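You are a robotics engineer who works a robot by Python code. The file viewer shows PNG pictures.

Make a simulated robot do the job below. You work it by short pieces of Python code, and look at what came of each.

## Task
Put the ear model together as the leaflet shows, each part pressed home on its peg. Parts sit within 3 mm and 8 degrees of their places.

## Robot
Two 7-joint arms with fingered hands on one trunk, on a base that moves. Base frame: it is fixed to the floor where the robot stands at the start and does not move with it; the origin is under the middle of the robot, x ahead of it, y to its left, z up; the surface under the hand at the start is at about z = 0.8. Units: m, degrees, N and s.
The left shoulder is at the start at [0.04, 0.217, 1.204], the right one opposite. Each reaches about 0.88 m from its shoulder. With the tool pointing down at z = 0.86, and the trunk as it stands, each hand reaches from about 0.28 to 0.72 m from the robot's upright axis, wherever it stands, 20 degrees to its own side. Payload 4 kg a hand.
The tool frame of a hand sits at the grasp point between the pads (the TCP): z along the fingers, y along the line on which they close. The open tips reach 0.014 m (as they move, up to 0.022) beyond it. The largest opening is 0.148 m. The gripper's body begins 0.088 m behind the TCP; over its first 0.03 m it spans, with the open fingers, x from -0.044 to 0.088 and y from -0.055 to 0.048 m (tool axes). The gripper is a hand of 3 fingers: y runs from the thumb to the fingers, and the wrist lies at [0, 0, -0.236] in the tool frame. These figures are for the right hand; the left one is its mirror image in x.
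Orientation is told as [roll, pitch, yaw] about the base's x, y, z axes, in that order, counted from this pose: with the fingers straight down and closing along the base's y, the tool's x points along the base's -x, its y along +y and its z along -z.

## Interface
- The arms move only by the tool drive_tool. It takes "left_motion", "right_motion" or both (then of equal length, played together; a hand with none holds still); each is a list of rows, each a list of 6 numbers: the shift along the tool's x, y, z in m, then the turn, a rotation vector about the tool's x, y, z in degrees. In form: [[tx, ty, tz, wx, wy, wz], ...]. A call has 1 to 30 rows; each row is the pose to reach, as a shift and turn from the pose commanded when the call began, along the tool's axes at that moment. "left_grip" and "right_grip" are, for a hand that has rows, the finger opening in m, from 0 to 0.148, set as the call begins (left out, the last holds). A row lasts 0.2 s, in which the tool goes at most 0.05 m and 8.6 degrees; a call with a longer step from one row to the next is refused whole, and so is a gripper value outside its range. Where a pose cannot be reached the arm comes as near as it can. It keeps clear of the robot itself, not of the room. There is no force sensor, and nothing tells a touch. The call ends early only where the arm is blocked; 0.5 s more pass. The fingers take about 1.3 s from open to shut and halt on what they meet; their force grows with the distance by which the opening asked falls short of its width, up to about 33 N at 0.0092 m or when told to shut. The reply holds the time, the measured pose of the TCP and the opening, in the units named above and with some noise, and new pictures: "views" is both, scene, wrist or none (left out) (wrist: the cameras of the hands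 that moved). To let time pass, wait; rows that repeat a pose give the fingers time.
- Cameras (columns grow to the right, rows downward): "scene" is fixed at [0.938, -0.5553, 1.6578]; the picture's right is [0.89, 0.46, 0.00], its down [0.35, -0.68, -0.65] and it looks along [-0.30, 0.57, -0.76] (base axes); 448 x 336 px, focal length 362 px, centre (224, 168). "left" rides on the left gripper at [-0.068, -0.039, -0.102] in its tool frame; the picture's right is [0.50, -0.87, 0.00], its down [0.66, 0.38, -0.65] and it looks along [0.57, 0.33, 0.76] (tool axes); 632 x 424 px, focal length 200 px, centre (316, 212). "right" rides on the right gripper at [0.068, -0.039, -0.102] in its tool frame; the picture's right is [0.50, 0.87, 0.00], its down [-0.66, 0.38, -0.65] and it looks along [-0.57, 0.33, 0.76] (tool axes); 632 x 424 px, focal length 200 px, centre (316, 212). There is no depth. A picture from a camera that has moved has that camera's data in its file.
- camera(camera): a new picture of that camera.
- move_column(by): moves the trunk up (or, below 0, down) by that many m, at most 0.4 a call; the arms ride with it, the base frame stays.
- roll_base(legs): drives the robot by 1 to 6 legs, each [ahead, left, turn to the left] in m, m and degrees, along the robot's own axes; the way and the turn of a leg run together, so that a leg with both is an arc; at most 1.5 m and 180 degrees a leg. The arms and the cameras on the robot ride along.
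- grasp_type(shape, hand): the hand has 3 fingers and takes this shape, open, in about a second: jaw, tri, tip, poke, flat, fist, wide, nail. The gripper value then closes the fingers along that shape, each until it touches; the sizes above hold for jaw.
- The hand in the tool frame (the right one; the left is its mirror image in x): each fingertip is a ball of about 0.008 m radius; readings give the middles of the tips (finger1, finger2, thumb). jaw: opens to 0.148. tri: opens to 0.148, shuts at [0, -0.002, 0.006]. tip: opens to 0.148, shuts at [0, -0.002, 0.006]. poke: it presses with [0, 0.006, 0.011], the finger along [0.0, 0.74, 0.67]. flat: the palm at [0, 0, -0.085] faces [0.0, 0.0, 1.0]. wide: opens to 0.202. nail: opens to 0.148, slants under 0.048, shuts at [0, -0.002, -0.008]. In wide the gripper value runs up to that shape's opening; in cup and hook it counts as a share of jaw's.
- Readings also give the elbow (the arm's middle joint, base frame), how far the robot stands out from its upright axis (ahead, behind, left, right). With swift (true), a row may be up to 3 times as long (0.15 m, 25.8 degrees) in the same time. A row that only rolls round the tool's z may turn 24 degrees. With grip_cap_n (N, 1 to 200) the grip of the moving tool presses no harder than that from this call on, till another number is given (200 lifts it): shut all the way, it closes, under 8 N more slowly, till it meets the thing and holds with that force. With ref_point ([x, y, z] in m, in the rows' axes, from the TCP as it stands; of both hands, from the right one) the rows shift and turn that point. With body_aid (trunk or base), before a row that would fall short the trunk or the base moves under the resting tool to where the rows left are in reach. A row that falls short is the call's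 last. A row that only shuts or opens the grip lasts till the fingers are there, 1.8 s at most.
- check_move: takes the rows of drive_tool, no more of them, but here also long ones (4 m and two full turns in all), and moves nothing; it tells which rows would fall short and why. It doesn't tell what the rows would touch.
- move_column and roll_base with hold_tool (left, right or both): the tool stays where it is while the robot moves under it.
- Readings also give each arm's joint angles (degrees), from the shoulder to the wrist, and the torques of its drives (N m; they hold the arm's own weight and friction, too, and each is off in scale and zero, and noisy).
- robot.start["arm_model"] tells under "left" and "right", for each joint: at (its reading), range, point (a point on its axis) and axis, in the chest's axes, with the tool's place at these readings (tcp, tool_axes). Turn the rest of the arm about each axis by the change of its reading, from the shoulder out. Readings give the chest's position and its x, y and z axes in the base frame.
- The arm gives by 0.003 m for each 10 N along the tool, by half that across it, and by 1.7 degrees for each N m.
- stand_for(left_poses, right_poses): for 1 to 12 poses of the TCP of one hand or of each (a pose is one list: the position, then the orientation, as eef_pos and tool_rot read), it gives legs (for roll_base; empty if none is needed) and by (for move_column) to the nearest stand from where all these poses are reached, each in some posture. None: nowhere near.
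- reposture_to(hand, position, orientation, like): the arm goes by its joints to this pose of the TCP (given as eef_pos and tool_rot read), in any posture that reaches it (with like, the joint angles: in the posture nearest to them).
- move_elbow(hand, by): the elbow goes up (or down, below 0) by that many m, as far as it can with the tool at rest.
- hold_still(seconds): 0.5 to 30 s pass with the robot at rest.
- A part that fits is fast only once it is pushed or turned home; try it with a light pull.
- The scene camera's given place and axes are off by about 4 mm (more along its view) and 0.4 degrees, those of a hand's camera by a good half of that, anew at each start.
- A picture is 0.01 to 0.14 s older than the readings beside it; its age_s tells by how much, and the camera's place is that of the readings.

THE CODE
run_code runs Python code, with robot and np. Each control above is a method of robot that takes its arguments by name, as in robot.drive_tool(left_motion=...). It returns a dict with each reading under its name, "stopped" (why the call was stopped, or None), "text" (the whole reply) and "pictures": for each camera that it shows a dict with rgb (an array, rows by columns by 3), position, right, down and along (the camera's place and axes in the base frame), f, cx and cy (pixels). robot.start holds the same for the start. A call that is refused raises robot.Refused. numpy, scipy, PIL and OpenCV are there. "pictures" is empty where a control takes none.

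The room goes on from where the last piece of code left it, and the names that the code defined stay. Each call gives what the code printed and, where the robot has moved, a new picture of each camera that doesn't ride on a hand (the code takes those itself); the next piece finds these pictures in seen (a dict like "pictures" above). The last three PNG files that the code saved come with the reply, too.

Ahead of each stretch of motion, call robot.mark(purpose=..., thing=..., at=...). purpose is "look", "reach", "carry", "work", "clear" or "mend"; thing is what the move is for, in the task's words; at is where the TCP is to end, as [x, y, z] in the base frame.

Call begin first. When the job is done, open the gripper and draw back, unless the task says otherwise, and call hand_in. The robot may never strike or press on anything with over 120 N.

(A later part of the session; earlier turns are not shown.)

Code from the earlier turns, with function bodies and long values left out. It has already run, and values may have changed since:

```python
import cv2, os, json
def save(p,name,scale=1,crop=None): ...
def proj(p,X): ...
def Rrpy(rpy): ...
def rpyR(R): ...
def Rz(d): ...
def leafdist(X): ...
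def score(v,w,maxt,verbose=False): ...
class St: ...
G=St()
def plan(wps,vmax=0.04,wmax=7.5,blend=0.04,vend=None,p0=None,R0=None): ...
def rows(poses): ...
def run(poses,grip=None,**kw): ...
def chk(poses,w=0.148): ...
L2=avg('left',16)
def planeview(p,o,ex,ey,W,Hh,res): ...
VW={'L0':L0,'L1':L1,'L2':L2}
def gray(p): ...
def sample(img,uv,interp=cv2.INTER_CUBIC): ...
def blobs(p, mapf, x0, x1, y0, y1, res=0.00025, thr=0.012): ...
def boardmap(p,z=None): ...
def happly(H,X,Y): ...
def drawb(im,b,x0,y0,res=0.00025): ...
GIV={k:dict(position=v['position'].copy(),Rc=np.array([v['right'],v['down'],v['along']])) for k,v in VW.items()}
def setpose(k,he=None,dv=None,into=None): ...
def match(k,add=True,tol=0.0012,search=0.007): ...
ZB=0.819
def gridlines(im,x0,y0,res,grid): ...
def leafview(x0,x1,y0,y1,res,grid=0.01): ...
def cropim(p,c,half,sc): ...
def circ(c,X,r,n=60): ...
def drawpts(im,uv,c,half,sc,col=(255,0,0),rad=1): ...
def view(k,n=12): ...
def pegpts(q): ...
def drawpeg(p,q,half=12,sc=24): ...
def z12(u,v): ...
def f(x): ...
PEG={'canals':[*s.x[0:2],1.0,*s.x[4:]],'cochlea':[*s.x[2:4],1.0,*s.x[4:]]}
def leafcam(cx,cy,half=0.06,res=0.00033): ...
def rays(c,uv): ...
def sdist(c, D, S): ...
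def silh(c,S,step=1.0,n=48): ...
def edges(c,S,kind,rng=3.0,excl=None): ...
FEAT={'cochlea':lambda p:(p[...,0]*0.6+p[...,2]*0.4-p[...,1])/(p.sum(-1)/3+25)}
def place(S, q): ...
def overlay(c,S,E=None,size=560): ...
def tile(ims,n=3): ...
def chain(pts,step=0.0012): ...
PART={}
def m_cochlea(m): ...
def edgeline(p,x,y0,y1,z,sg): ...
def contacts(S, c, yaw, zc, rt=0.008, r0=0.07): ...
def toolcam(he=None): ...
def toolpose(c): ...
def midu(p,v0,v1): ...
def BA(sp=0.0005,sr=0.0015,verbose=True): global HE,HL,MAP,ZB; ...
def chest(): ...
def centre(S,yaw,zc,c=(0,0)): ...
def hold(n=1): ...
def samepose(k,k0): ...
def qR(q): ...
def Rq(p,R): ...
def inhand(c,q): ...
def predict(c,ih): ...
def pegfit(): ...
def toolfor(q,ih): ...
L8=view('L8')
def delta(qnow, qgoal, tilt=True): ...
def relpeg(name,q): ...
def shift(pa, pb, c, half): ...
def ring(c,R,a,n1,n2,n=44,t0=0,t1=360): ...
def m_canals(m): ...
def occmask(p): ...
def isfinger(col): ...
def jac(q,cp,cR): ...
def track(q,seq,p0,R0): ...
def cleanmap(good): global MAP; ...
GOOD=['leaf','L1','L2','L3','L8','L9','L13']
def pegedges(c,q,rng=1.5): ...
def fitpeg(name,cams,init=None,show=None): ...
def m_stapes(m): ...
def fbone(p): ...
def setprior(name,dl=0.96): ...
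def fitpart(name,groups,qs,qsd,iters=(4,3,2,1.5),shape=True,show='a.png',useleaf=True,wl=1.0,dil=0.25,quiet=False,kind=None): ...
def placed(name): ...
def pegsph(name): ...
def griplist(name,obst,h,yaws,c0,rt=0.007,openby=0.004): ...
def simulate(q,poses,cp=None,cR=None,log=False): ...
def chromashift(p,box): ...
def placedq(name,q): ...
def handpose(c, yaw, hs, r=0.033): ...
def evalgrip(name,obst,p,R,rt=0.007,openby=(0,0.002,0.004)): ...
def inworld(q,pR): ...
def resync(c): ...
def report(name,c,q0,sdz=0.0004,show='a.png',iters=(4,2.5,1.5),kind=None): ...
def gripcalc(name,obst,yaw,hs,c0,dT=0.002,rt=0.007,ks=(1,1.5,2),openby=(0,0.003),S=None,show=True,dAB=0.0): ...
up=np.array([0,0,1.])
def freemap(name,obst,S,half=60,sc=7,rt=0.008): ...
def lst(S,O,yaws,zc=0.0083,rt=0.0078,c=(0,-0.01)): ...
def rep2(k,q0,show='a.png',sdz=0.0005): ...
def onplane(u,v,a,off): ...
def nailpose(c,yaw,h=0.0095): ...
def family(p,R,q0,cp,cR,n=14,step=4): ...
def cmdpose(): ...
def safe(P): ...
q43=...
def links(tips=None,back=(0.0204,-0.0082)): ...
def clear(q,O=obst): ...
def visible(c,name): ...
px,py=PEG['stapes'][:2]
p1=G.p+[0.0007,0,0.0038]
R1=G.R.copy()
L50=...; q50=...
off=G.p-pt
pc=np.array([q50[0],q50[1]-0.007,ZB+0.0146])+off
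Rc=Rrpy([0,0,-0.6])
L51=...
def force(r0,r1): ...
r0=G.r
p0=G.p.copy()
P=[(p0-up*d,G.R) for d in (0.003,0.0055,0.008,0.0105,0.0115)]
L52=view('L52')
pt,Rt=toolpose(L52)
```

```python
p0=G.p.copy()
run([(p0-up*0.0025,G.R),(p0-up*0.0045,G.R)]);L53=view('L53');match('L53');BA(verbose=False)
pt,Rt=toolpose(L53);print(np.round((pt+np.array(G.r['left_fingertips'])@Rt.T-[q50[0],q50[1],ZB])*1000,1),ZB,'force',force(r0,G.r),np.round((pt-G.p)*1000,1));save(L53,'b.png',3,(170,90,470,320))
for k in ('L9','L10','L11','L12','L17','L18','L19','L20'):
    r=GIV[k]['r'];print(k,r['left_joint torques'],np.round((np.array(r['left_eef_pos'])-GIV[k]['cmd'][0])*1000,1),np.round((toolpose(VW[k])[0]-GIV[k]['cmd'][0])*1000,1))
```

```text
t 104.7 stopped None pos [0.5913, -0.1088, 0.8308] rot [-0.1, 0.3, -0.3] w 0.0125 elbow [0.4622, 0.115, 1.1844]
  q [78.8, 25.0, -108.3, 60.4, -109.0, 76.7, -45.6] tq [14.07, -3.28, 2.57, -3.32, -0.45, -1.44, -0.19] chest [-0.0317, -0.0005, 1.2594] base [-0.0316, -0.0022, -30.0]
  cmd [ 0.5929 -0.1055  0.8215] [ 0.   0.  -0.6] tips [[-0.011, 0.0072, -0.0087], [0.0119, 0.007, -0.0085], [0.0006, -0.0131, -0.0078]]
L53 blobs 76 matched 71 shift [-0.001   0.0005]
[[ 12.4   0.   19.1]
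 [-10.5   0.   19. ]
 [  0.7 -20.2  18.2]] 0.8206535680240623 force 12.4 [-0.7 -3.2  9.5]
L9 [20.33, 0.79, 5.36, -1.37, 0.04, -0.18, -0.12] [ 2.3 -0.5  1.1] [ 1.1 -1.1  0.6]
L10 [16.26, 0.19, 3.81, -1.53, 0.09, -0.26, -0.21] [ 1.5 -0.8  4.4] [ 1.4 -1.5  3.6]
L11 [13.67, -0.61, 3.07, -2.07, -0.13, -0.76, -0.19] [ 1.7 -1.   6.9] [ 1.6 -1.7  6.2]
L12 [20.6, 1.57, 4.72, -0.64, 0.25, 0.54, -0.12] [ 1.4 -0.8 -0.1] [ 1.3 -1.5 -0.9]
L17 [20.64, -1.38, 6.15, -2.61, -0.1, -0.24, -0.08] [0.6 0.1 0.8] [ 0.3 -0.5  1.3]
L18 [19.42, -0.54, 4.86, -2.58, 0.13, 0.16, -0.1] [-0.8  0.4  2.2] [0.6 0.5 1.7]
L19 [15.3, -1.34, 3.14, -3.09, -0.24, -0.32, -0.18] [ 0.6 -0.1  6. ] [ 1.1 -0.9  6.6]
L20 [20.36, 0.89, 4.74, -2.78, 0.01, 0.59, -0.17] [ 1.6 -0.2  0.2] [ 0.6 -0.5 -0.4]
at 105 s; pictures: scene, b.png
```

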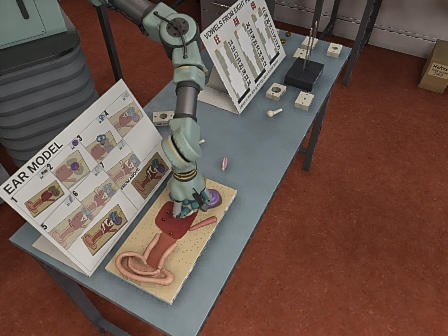

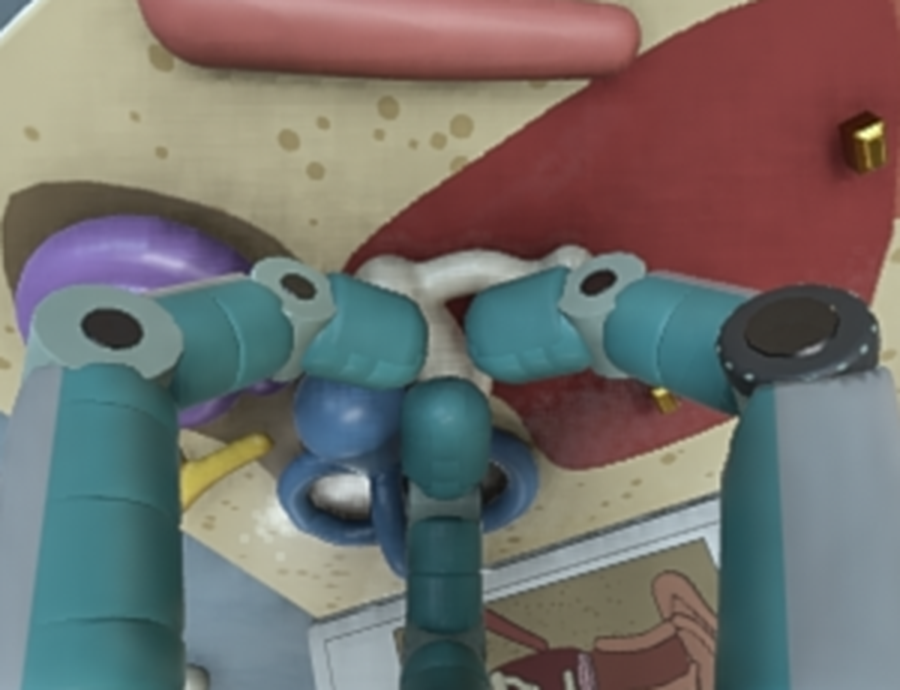

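```python
pe=G.p+[0,0.004,0.052]
P=plan([(G.p+up*0.02,G.R),(pe,G.R)],vmax=0.02,blend=0.01)
if safe(P):
    robot.mark(purpose='clear',thing='stirrup',at=[float(x) for x in pe])
    run(P,0.045);L54=view('L54');match('L54');BA(verbose=False)
    q54=report('stapes',L54,[px,py,ZB,-2,0,0],sdz=0.001,kind='bone_red',iters=(4,2,1.5));print(relpeg('stapes',q54),ZB);save(L54,'b.png',2)
```

```text
t 106.2 stopped None pos [0.5921, -0.1026, 0.875] rot [-0.1, 0.2, -0.7] w 0.0482 elbow [0.4693, 0.131, 1.2147]
  q [83.9, 28.1, -108.8, 67.2, -109.2, 80.1, -44.3] tq [21.74, -1.24, 5.19, -3.08, 0.0, -0.15, -0.28] chest [-0.0314, -0.0013, 1.2593] base [-0.0318, -0.0023, -30.0]
  cmd [ 0.5929 -0.1015  0.8735] [ 0.   0.  -0.6] tips [[-0.0274, 0.0155, -0.0083], [0.0266, 0.0149, -0.0077], [0.0001, -0.0311, -0.0075]]
L54 blobs 65 matched 61 shift [-0.0005 -0.001 ]
res [(180, 0.07)] dil [-0.08]
pose [ 0.5903 -0.1018  0.8198] [-0.8 -1.3  0.7] sd [0.24 0.11 0.43 0.31 0.74 0.62]
tool-cmd [-1.2 -1.7  0.6] hand in part frame [ 0.8 -2.7 54.3] [ 1.3 -0.6  0.3]
tips in part frame [[28.0, 12.7, 63.2], [-26.0, 11.9, 62.0], [0.8, -34.0, 61.1]]
[ 0.11  0.29 -0.85 -0.85 -1.34  0.71] 0.8206630840589448
at 106 s; pictures: scene, a.png, b.png
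```

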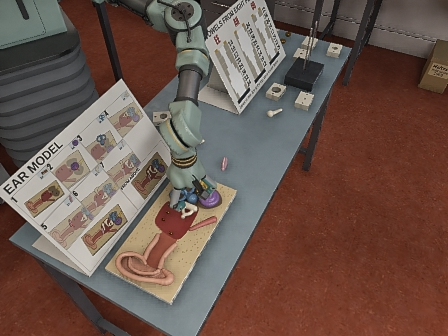

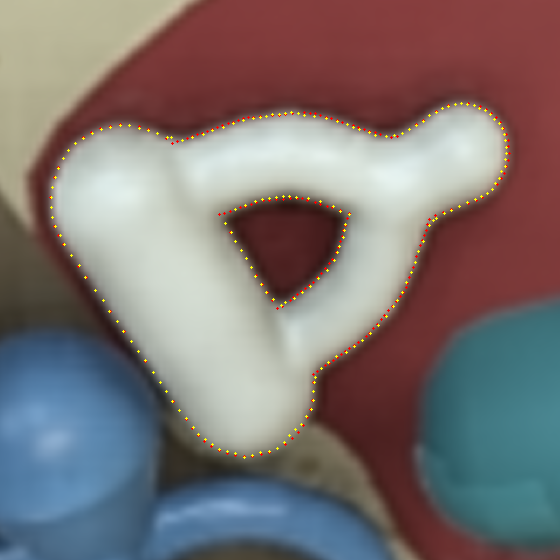

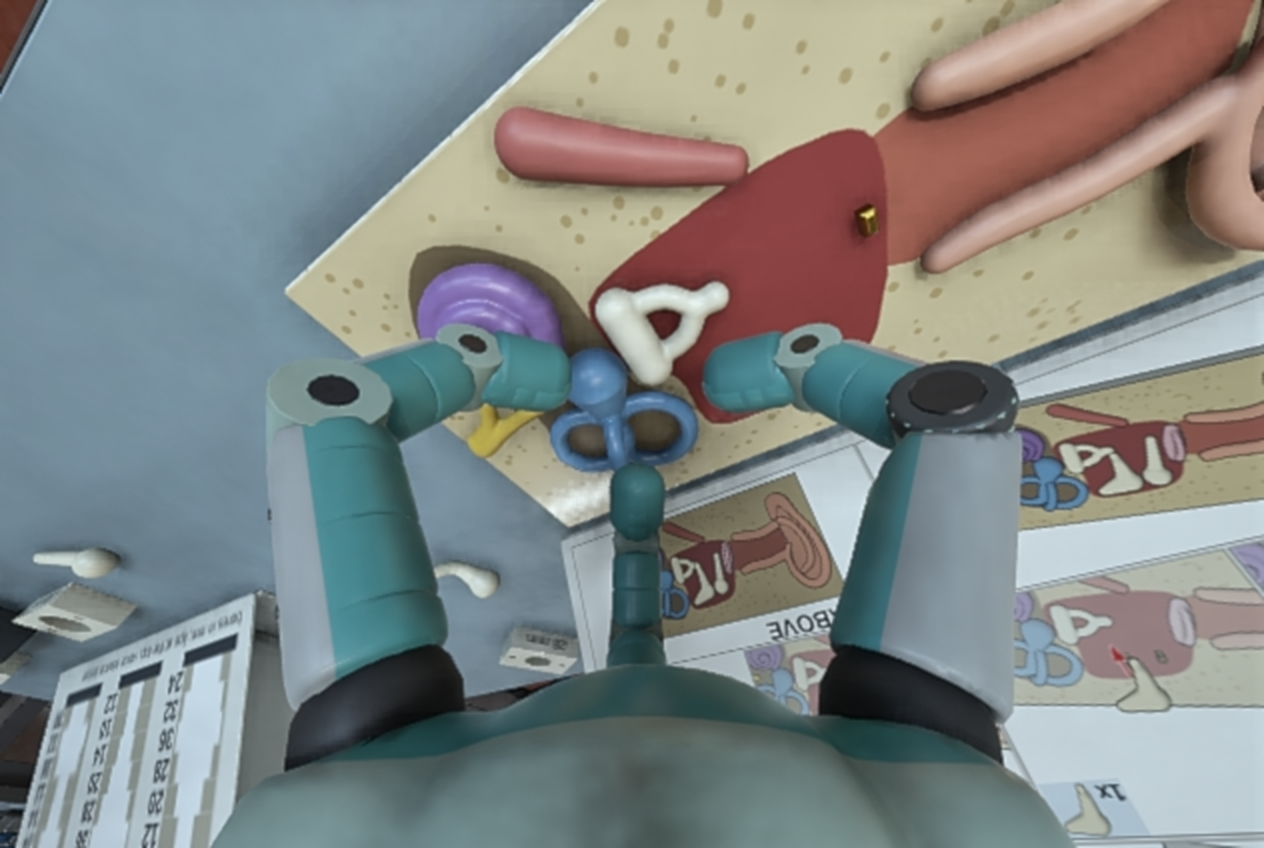

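```python
qsta=q54;GOOD+=['L46','L50','L54']
E0=np.array([0.597,0.096,0.812]);L_=[]
for k,c in VW.items():
    d=(E0-c['position'])@c['along']
    if d<0.03: continue
    uv=proj(c,E0)
    if 25<uv[0]<607 and 25<uv[1]<399 and np.linalg.norm(E0-c['position'])<0.3: L_.append((k,uv,d))
print([(k,np.round(uv).tolist(),round(d,3)) for k,uv,d in L_])
ims=[]
for k,uv,d in L_:
    if k in ('L10','L11','L12','L18','L19','L20','L47','L48','L49','L52','L53'): continue
    h=0.038*200/d;im=cropim(VW[k],uv,h,160/h)[:318,:318];im=cv2.resize(im,(320,320));cv2.putText(im,k,(4,16),0,0.6,(255,255,0),1);ims.append(im)
save(tile(ims,4),'a.png')
save(leafview(0.52,0.64,-0.23,-0.09,0.00015),'b.png')
```

```text
[('L2', [260.0, 237.0], np.float64(0.228)), ('L3', [400.0, 173.0], np.float64(0.198)), ('L4', [438.0, 225.0], np.float64(0.149)), ('L5', [424.0, 218.0], np.float64(0.205)), ('L6', [447.0, 254.0], np.float64(0.17)), ('L7', [447.0, 254.0], np.float64(0.169)), ('L8', [295.0, 279.0], np.float64(0.259)), ('L9', [294.0, 287.0], np.float64(0.249)), ('L10', [294.0, 289.0], np.float64(0.247)), ('L11', [294.0, 290.0], np.float64(0.247)), ('L12', [294.0, 289.0], np.float64(0.248)), ('L13', [293.0, 242.0], np.float64(0.273)), ('L14', [431.0, 244.0], np.float64(0.225)), ('L15', [445.0, 272.0], np.float64(0.197)), ('L16', [445.0, 273.0], np.float64(0.197)), ('L51', [152.0, 259.0], np.float64(0.216)), ('L52', [148.0, 265.0], np.float64(0.211)), ('L53', [148.0, 266.0], np.float64(0.211)), ('L54', [174.0, 234.0], np.float64(0.242))]
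at 106 s; pictures: a.png, b.png
```

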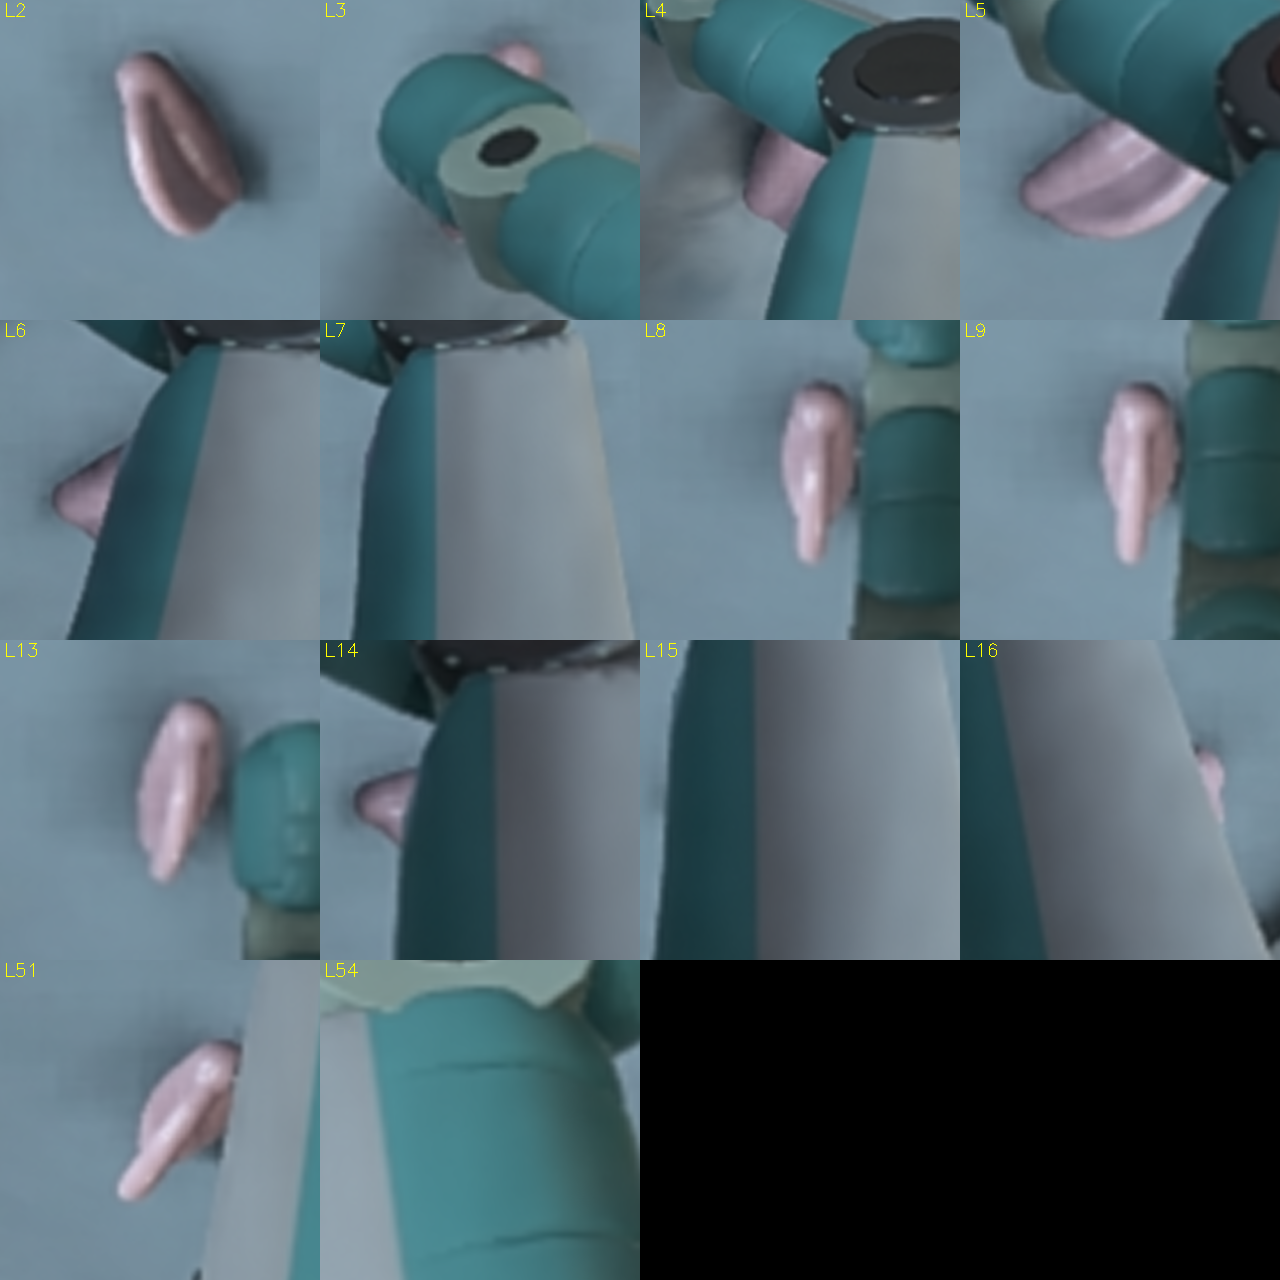

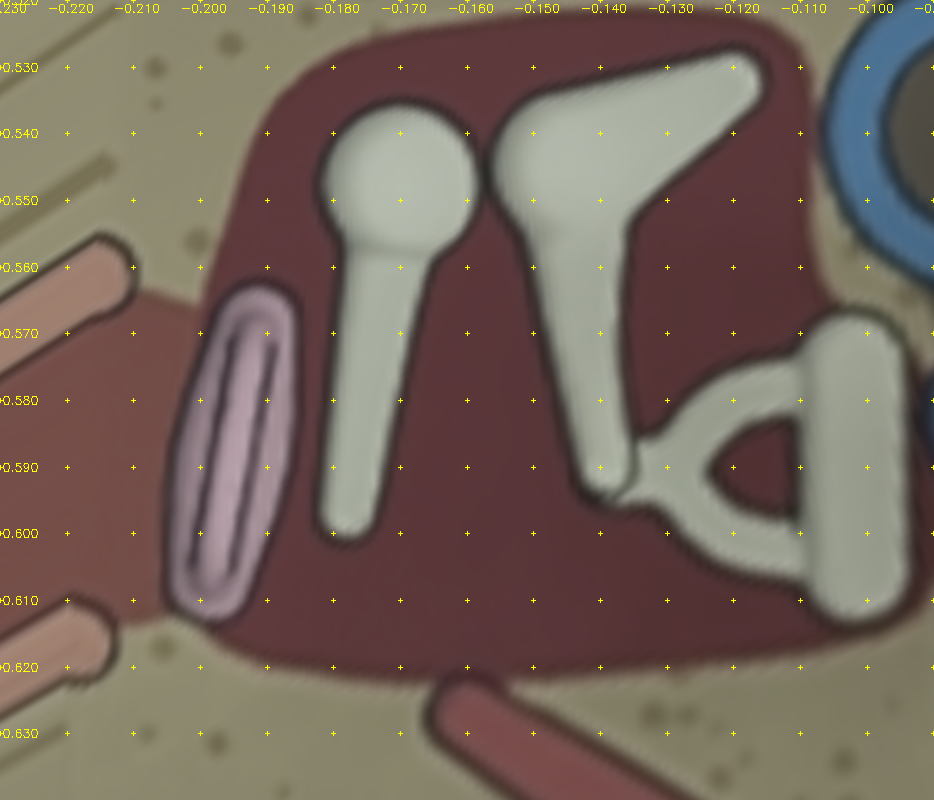

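```python
save(L2,'a.png',2);save(L51,'b.png',2);save(L8,'c.png',2)
```

```text
at 106 s; pictures: a.png, b.png, c.png
```

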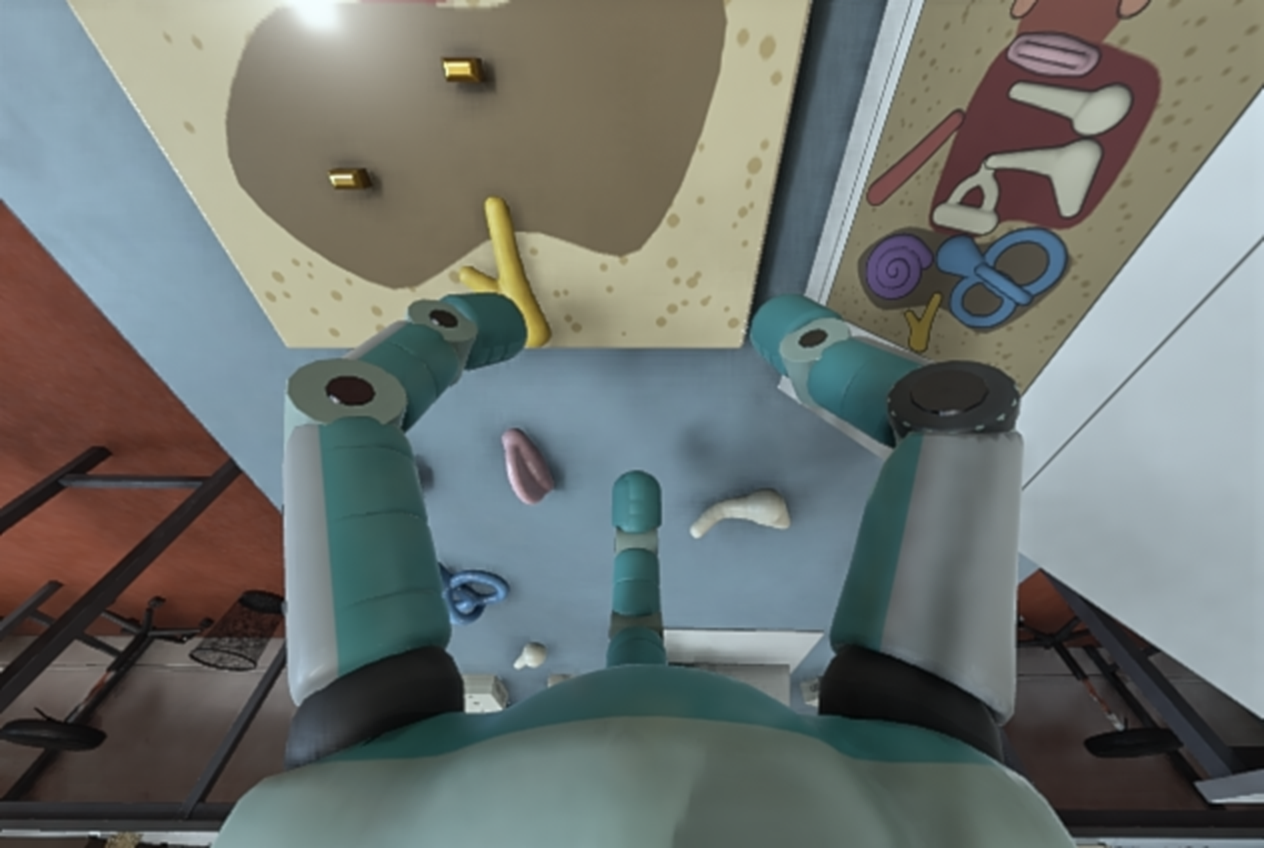

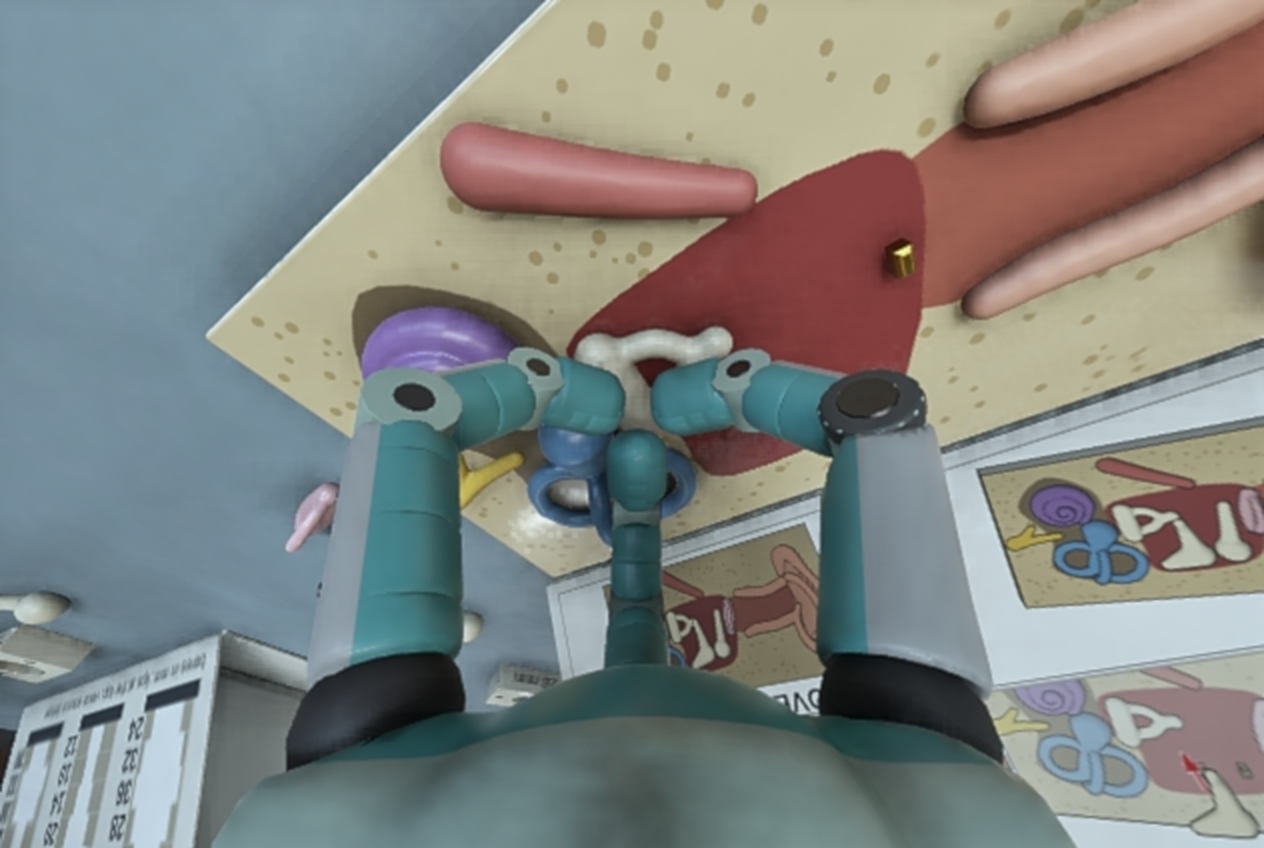

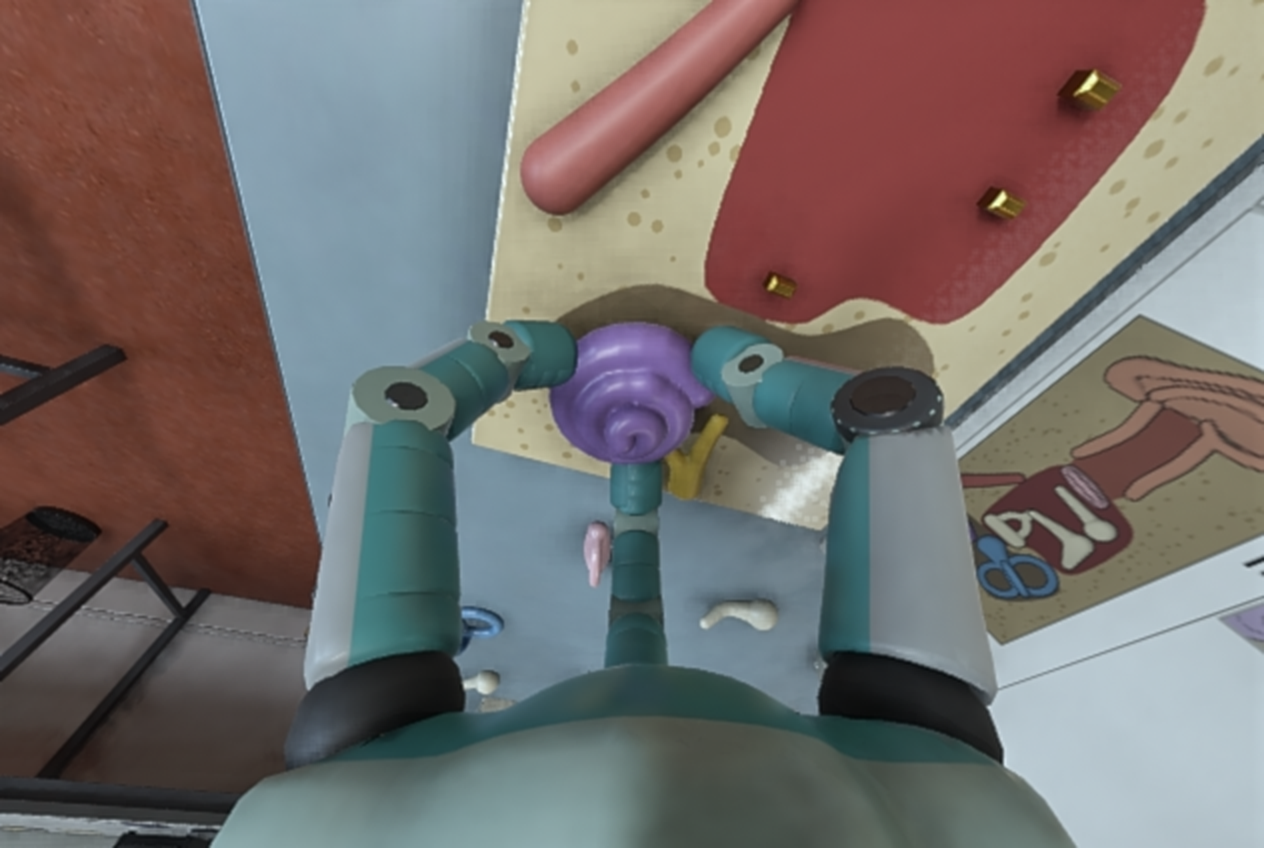

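```python
FEAT['pink']=lambda p:(p[...,0]-0.5*p[...,1]-0.5*p[...,2])
FEAT['pink_red']=lambda p:(p[...,2]-0.4*p[...,0])
def m_drum(m):
    cx,cy,ang,L,r1,z1,Lm,rm,r0,z0,R,H,a,zc=m
    base=chain([[-L,0,z1,r1],[-Lm,0,(z0+z1)/2,rm],[0,0,z0,r0],[Lm,0,(z0+z1)/2,rm],[L,0,z1,r1]],[10,10,10,10])
    rim=ring([0,0,zc],R,a,[1,0,0],[0,0,H/R],50,0,180)
    mem=[ring([0,0,zc],R*f,1.9,[1,0,0],[0,0,H/R],int(36*f),0,180) for f in (0.86,0.73,0.6,0.47,0.34,0.2)]
    S=np.vstack([base,rim,*mem]);S[:,:3]=S[:,:3]@Rz(ang).T+[cx,cy,0];return S/1000
m0=np.array([0,0,-9,19,5.5,5,10,7.5,8.2,6,21,22,3,5.])
PART['eardrum']=dict(fn=m_drum,m=m0.copy(),m0=m0,sd=np.array([1,1,3,3,1.5,2,1,1.5,1.5,2,3,5,1,3.]),kind='pink',leaf=leafcam(*PEG['eardrum'][:2],half=0.04))
ZT=ZB-0.02
cams=[VW[k] for k in ('L2','L8','L13','L51','L5')]
for c in cams: c['occ']=occmask(c)
save(tile([overlay(c,place(m_drum(m0),[0.597,0.096,ZT,117])) for c in cams]+[overlay(PART['eardrum']['leaf'],m_drum(m0))],3),'a.png')
```

```text
at 106 s; pictures: a.png
```

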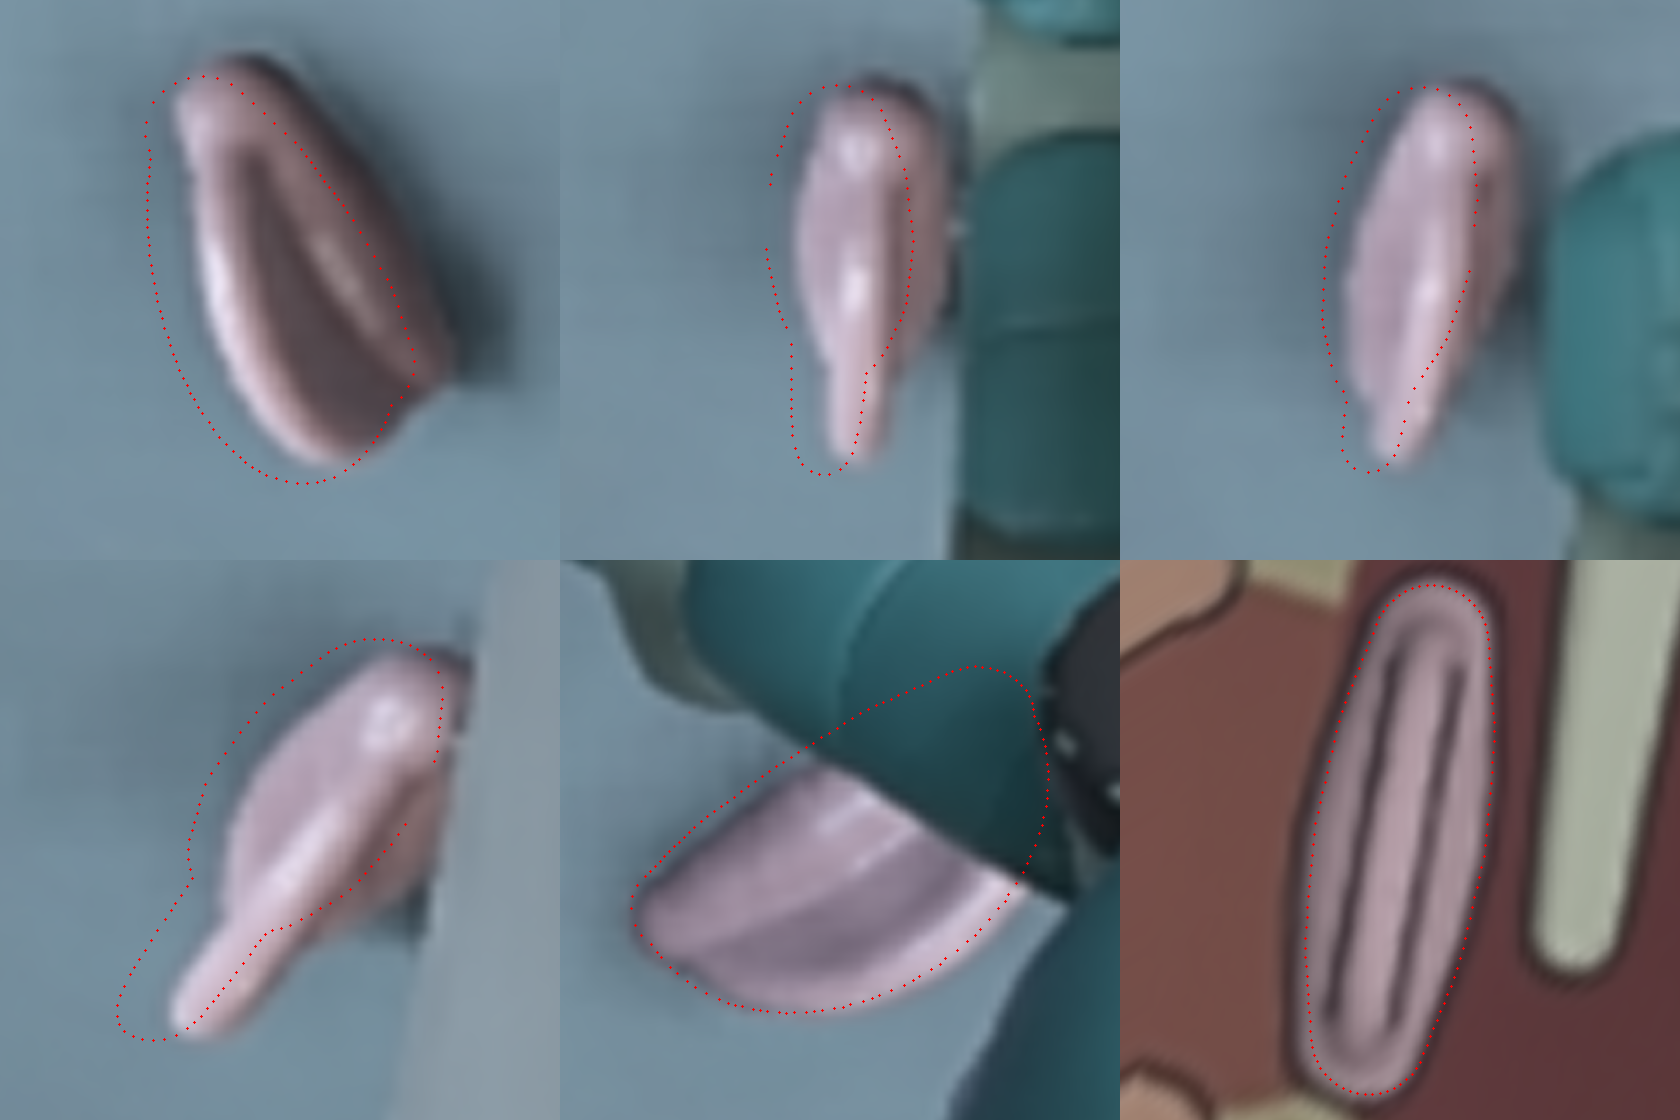

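```python
qe,qe5=fitpart('eardrum',[cams[:4],cams[4:]],[[0.5925,0.095,ZT,117]]*2,[[0.01,0.01,0.0004,20],[0.003,0.003,0.001,5]],iters=(4,3,2,1.5))
```

```text
m [-0.0, -0.4, -10.3, 19.2, 6.5, 4.7, 10.2, 8.1, 9.0, 5.1, 20.0, 20.7, 3.4, 4.2] dl 0.83 z range [-0.0039  0.0282]
res [(128, 0.09), (79, 0.15), (48, 0.16), (58, 0.19), (76, 0.18), (63, 0.11)] dil [-0.07 -0.03 -0.01 -0.18 -0.07]
pose [0.593  0.0952 0.8006] [116.8] sd [0.07 0.21 0.38 0.31]
pose [0.5923 0.0951 0.8007] [115.1] sd [1.15 0.21 0.89 1.07]
at 106 s; pictures: a.png
```

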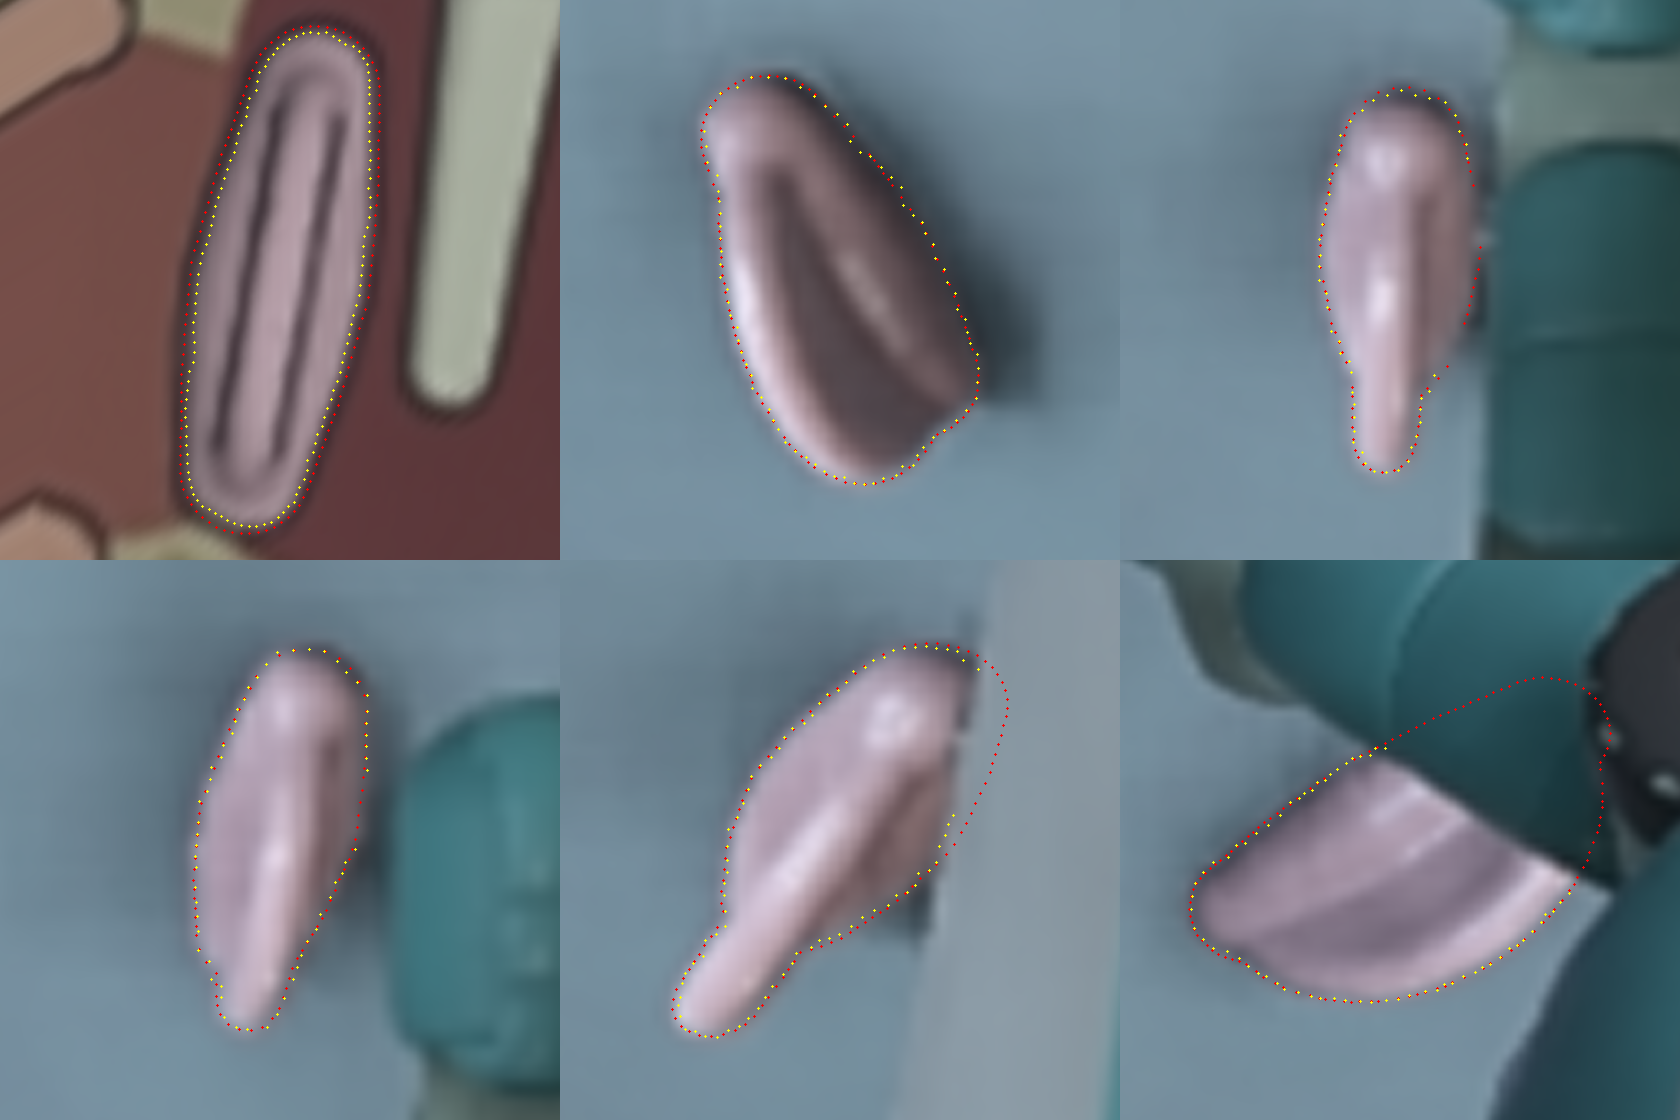

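```python
old=np.array(PEG['eardrum'][:2])
fitpeg('eardrum',[VW[k] for k in ('L51','L52','L53','L54','L25')],show='a.png')
Pt=PART['eardrum'];dlt=(np.array(PEG['eardrum'][:2])-old)*1000;print(dlt,Pt['m'][:2]-dlt)
Pt['leaf']=leafcam(*PEG['eardrum'][:2],half=0.04);Pt['m'][:2]=0;Pt['sd'][:2]=0.01;Pt['m0'][:2]=0
qe=[qe[0]+0.00036,qe[1]+0.00018,qe[2],qe[3]-180]
ang=Pt['m'][2]
GE=(Rz(ang)@np.array([0,0.004,0.0105]),Rrpy([0,0,ang]))
pg,Rg=inworld([qe[0],qe[1],ZT,qe[3]],GE);pp,Rp=inworld([*PEG['eardrum'][:2],ZB,0],GE);print(pg,rpyR(Rg),pp,rpyR(Rp))
P=plan([((0.594,0.02,0.876),-45),(pg+up*0.055,Rg),(pg+up*0.028,Rg)],vmax=0.04,blend=0.03)
P2=plan([(pg+up*0.06,Rg),((0.585,-0.05,0.877),-40),(pp+up*0.045,Rp),(pp+up*0.014,Rp)],p0=pg,R0=Rg,vmax=0.04,blend=0.03)
q,_,_=simulate(G.r['left_joint angles'],P+[(pg,Rg)]+P2+[(pp,Rp),(pp-up*0.008,Rp)],log=True)
print(robot.check_move(left_motion=rows(P+[(pg,Rg)]+P2+[(pp,Rp),(pp-up*0.008,Rp)]))['text'])
_=rep2('L43',list(q43),None,0.002)
```

```text
eardrum [ 0.58825 -0.19453] 0.21
[0.24118407 0.11192492] [-0.28880285 -0.51657538]
[0.59715644 0.09649481 0.81116308] [  0.           0.         -73.58366313] [ 0.58897169 -0.19059984  0.83116308] [  0.           0.         -10.34209171]
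[ 0.593 -0.095  0.874] [  84.   28. -109.   66. -109.   80.  -48.] [0.47 0.13 1.21] 0.15 0.0
[ 0.593 -0.075  0.874] [  84.   32. -110.   70. -109.   79.  -55.] [0.47 0.15 1.22] 0.151 0.0
[ 0.593 -0.054  0.874] [  85.   34. -111.   73. -109.   78.  -62.] [0.47 0.17 1.22] 0.152 0.0
[ 0.594 -0.034  0.875] [  85.   37. -112.   75. -109.   77.  -69.] [0.47 0.19 1.23] 0.152 0.0
[ 0.594 -0.014  0.875] [  86.   40. -113.   78. -109.   76.  -77.] [0.47 0.21 1.23] 0.153 0.0
[0.594 0.006 0.875] [  87.   43. -114.   80. -109.   75.  -84.] [0.47 0.22 1.23] 0.154 0.0
[0.594 0.026 0.874] [  87.   45. -115.   81. -108.   74.  -92.] [0.47 0.24 1.24] 0.154 0.0
[0.595 0.046 0.873] [  88.   48. -116.   83. -108.   73. -101.] [0.46 0.26 1.24] 0.154 0.0
[0.596 0.066 0.87 ] [  88.   50. -117.   83. -108.   72. -109.] [0.46 0.27 1.24] 0.155 0.0
[0.597 0.086 0.867] [  88.   52. -118.   84. -107.   71. -118.] [0.45 0.28 1.24] 0.159 0.0
[0.597 0.096 0.849] [  86.   53. -119.   83. -107.   68. -122.] [0.45 0.29 1.23] 0.152 0.0
[0.597 0.096 0.839] [  85.   52. -118.   82. -107.   67. -122.] [0.45 0.28 1.22] 0.147 0.0
[0.597 0.096 0.811] [  81.   50. -118.   78. -106.   64. -122.] [0.45 0.27 1.21] 0.136 0.0
[0.597 0.096 0.824] [  83.   51. -118.   80. -106.   66. -122.] [0.45 0.28 1.21] 0.141 0.0
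[0.597 0.09  0.862] [  88.   53. -119.   84. -107.   70. -121.] [0.45 0.29 1.24] 0.158 0.0
[0.594 0.059 0.873] [  88.   49. -117.   84. -108.   72. -111.] [0.46 0.27 1.24] 0.154 0.0
[0.591 0.027 0.874] [  88.   45. -116.   82. -108.   73. -102.] [0.47 0.24 1.24] 0.151 0.0
[ 0.589 -0.006  0.875] [  87.   41. -115.   80. -108.   75.  -93.] [0.47 0.21 1.23] 0.149 0.0
[ 0.586 -0.038  0.876] [  87.   37. -114.   77. -108.   76.  -84.] [0.47 0.19 1.23] 0.146 0.0
[ 0.586 -0.072  0.877] [  86.   32. -112.   73. -108.   77.  -77.] [0.47 0.16 1.23] 0.146 0.0
[ 0.587 -0.107  0.877] [  85.   27. -111.   66. -107.   79.  -71.] [0.47 0.12 1.22] 0.146 0.0
[ 0.588 -0.142  0.876] [  84.   21. -110.   59. -106.   81.  -66.] [0.46 0.09 1.21] 0.146 0.0
[ 0.589 -0.177  0.876] [  83.   14. -109.   49. -105.   82.  -63.] [0.45 0.05 1.2 ] 0.146 0.0
[ 0.589 -0.191  0.855] [  80.   10. -108.   40. -104.   82.  -63.] [0.43 0.02 1.19] 0.134 0.0
[ 0.589 -0.191  0.845] [  78.    9. -108.   38. -104.   81.  -64.] [0.43 0.02 1.18] 0.128 0.0
[ 0.589 -0.191  0.831] [  77.    8. -108.   35. -104.   80.  -66.] [0.42 0.01 1.17] 0.118 0.0
[ 0.589 -0.191  0.823] [  76.    7. -108.   33. -104.   80.  -67.] [0.42 0.01 1.16] 0.112 0.0
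every row is in reach
left fingertips at the last pose, as now bent (base frame): [[0.617, -0.18, 0.833], [0.564, -0.171, 0.833], [0.582, -0.221, 0.833]]
res [(110, 0.07)] dil [-0.1]
pose [0.2532 0.326  0.7991] [10.9  0.8  0.7] sd [0.31 0.14 0.4  0.27 0.39 0.5 ]
tool-cmd [-336.   419.5  -73.9] hand in part frame [ 2.1 -8.6  0.7] [-1.3  0.3 42. ]
tips in part frame [[9.8, 14.7, 8.6], [-21.4, -14.0, 8.0], [18.3, -25.5, 9.5]]
at 106 s; pictures: scene
```

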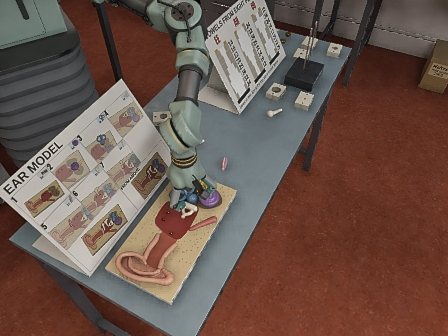

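```python
save(tile([drawpeg(VW[k],PEG['eardrum'],14,14) for k in ('L51','L53','L54','L25','L49','L21')],3),'d.png')
```

```text
at 106 s; pictures: d.png
```

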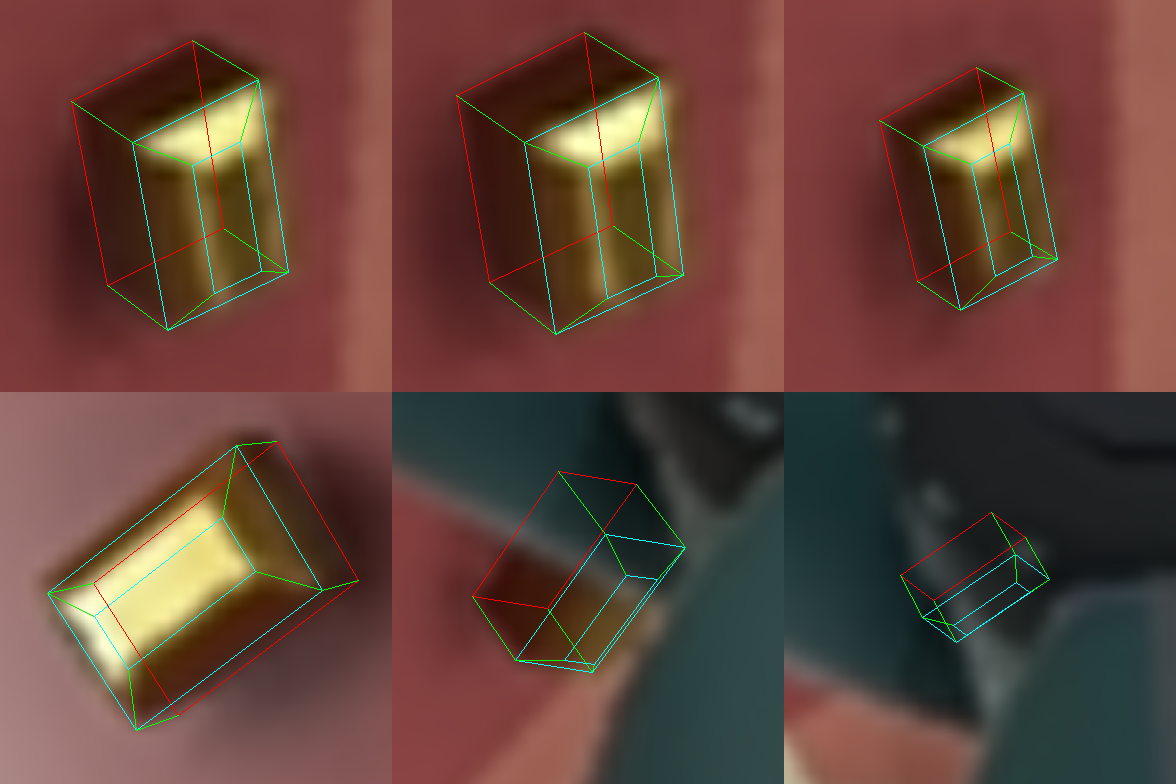

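```python
PEG['eardrum'][0]=0.5881;PEG['eardrum'][1]=-0.19485
pt,Rt=toolpose(L54);off=G.p-pt;print(off)
P=plan([((0.594,0.02,0.876),-45),(pg+off+up*0.055,Rg),(pg+off+up*0.027,Rg)],vmax=0.04,wmax=8.2,blend=0.03)
if safe(P):
    robot.mark(purpose='reach',thing='eardrum',at=[float(x) for x in pg])
    run(P,0.034);L55=view('L55')
    q55=report('eardrum',L55,qe,kind='pink');save(L55,'b.png',3,(170,90,470,320))
```

```text
[ 0.00115734  0.00174875 -0.00059249]
t 109.2 stopped None pos [0.599, 0.0962, 0.8395] rot [0.0, 0.0, -73.4] w 0.0336 elbow [0.4524, 0.2875, 1.2264]
  q [84.9, 52.9, -118.2, 82.7, -107.5, 67.5, -121.8] tq [15.95, -1.04, 5.28, -3.12, -0.04, -0.28, -0.13] chest [-0.0314, -0.0013, 1.2593] base [-0.0318, -0.0023, -30.0]
  cmd [0.5983 0.0982 0.8376] [  0.    0.  -73.6] tips [[-0.0208, 0.0119, -0.0075], [0.0218, 0.0112, -0.0077], [-0.0005, -0.0255, -0.0087]]
res [(108, 0.11)] dil [0.01]
pose [0.5928 0.0972 0.8006] [-63.3] sd [0.06 0.22 0.36 0.24]
tool-cmd [-0.6 -0.3  2.4] hand in part frame [ 1.5  4.8 39.3] [  0.    0.1 -10.2]
tips in part frame [[24.1, 12.8, 46.8], [-17.9, 19.7, 47.1], [-2.5, -20.4, 48.0]]
at 109 s; pictures: scene, a.png, b.png
```

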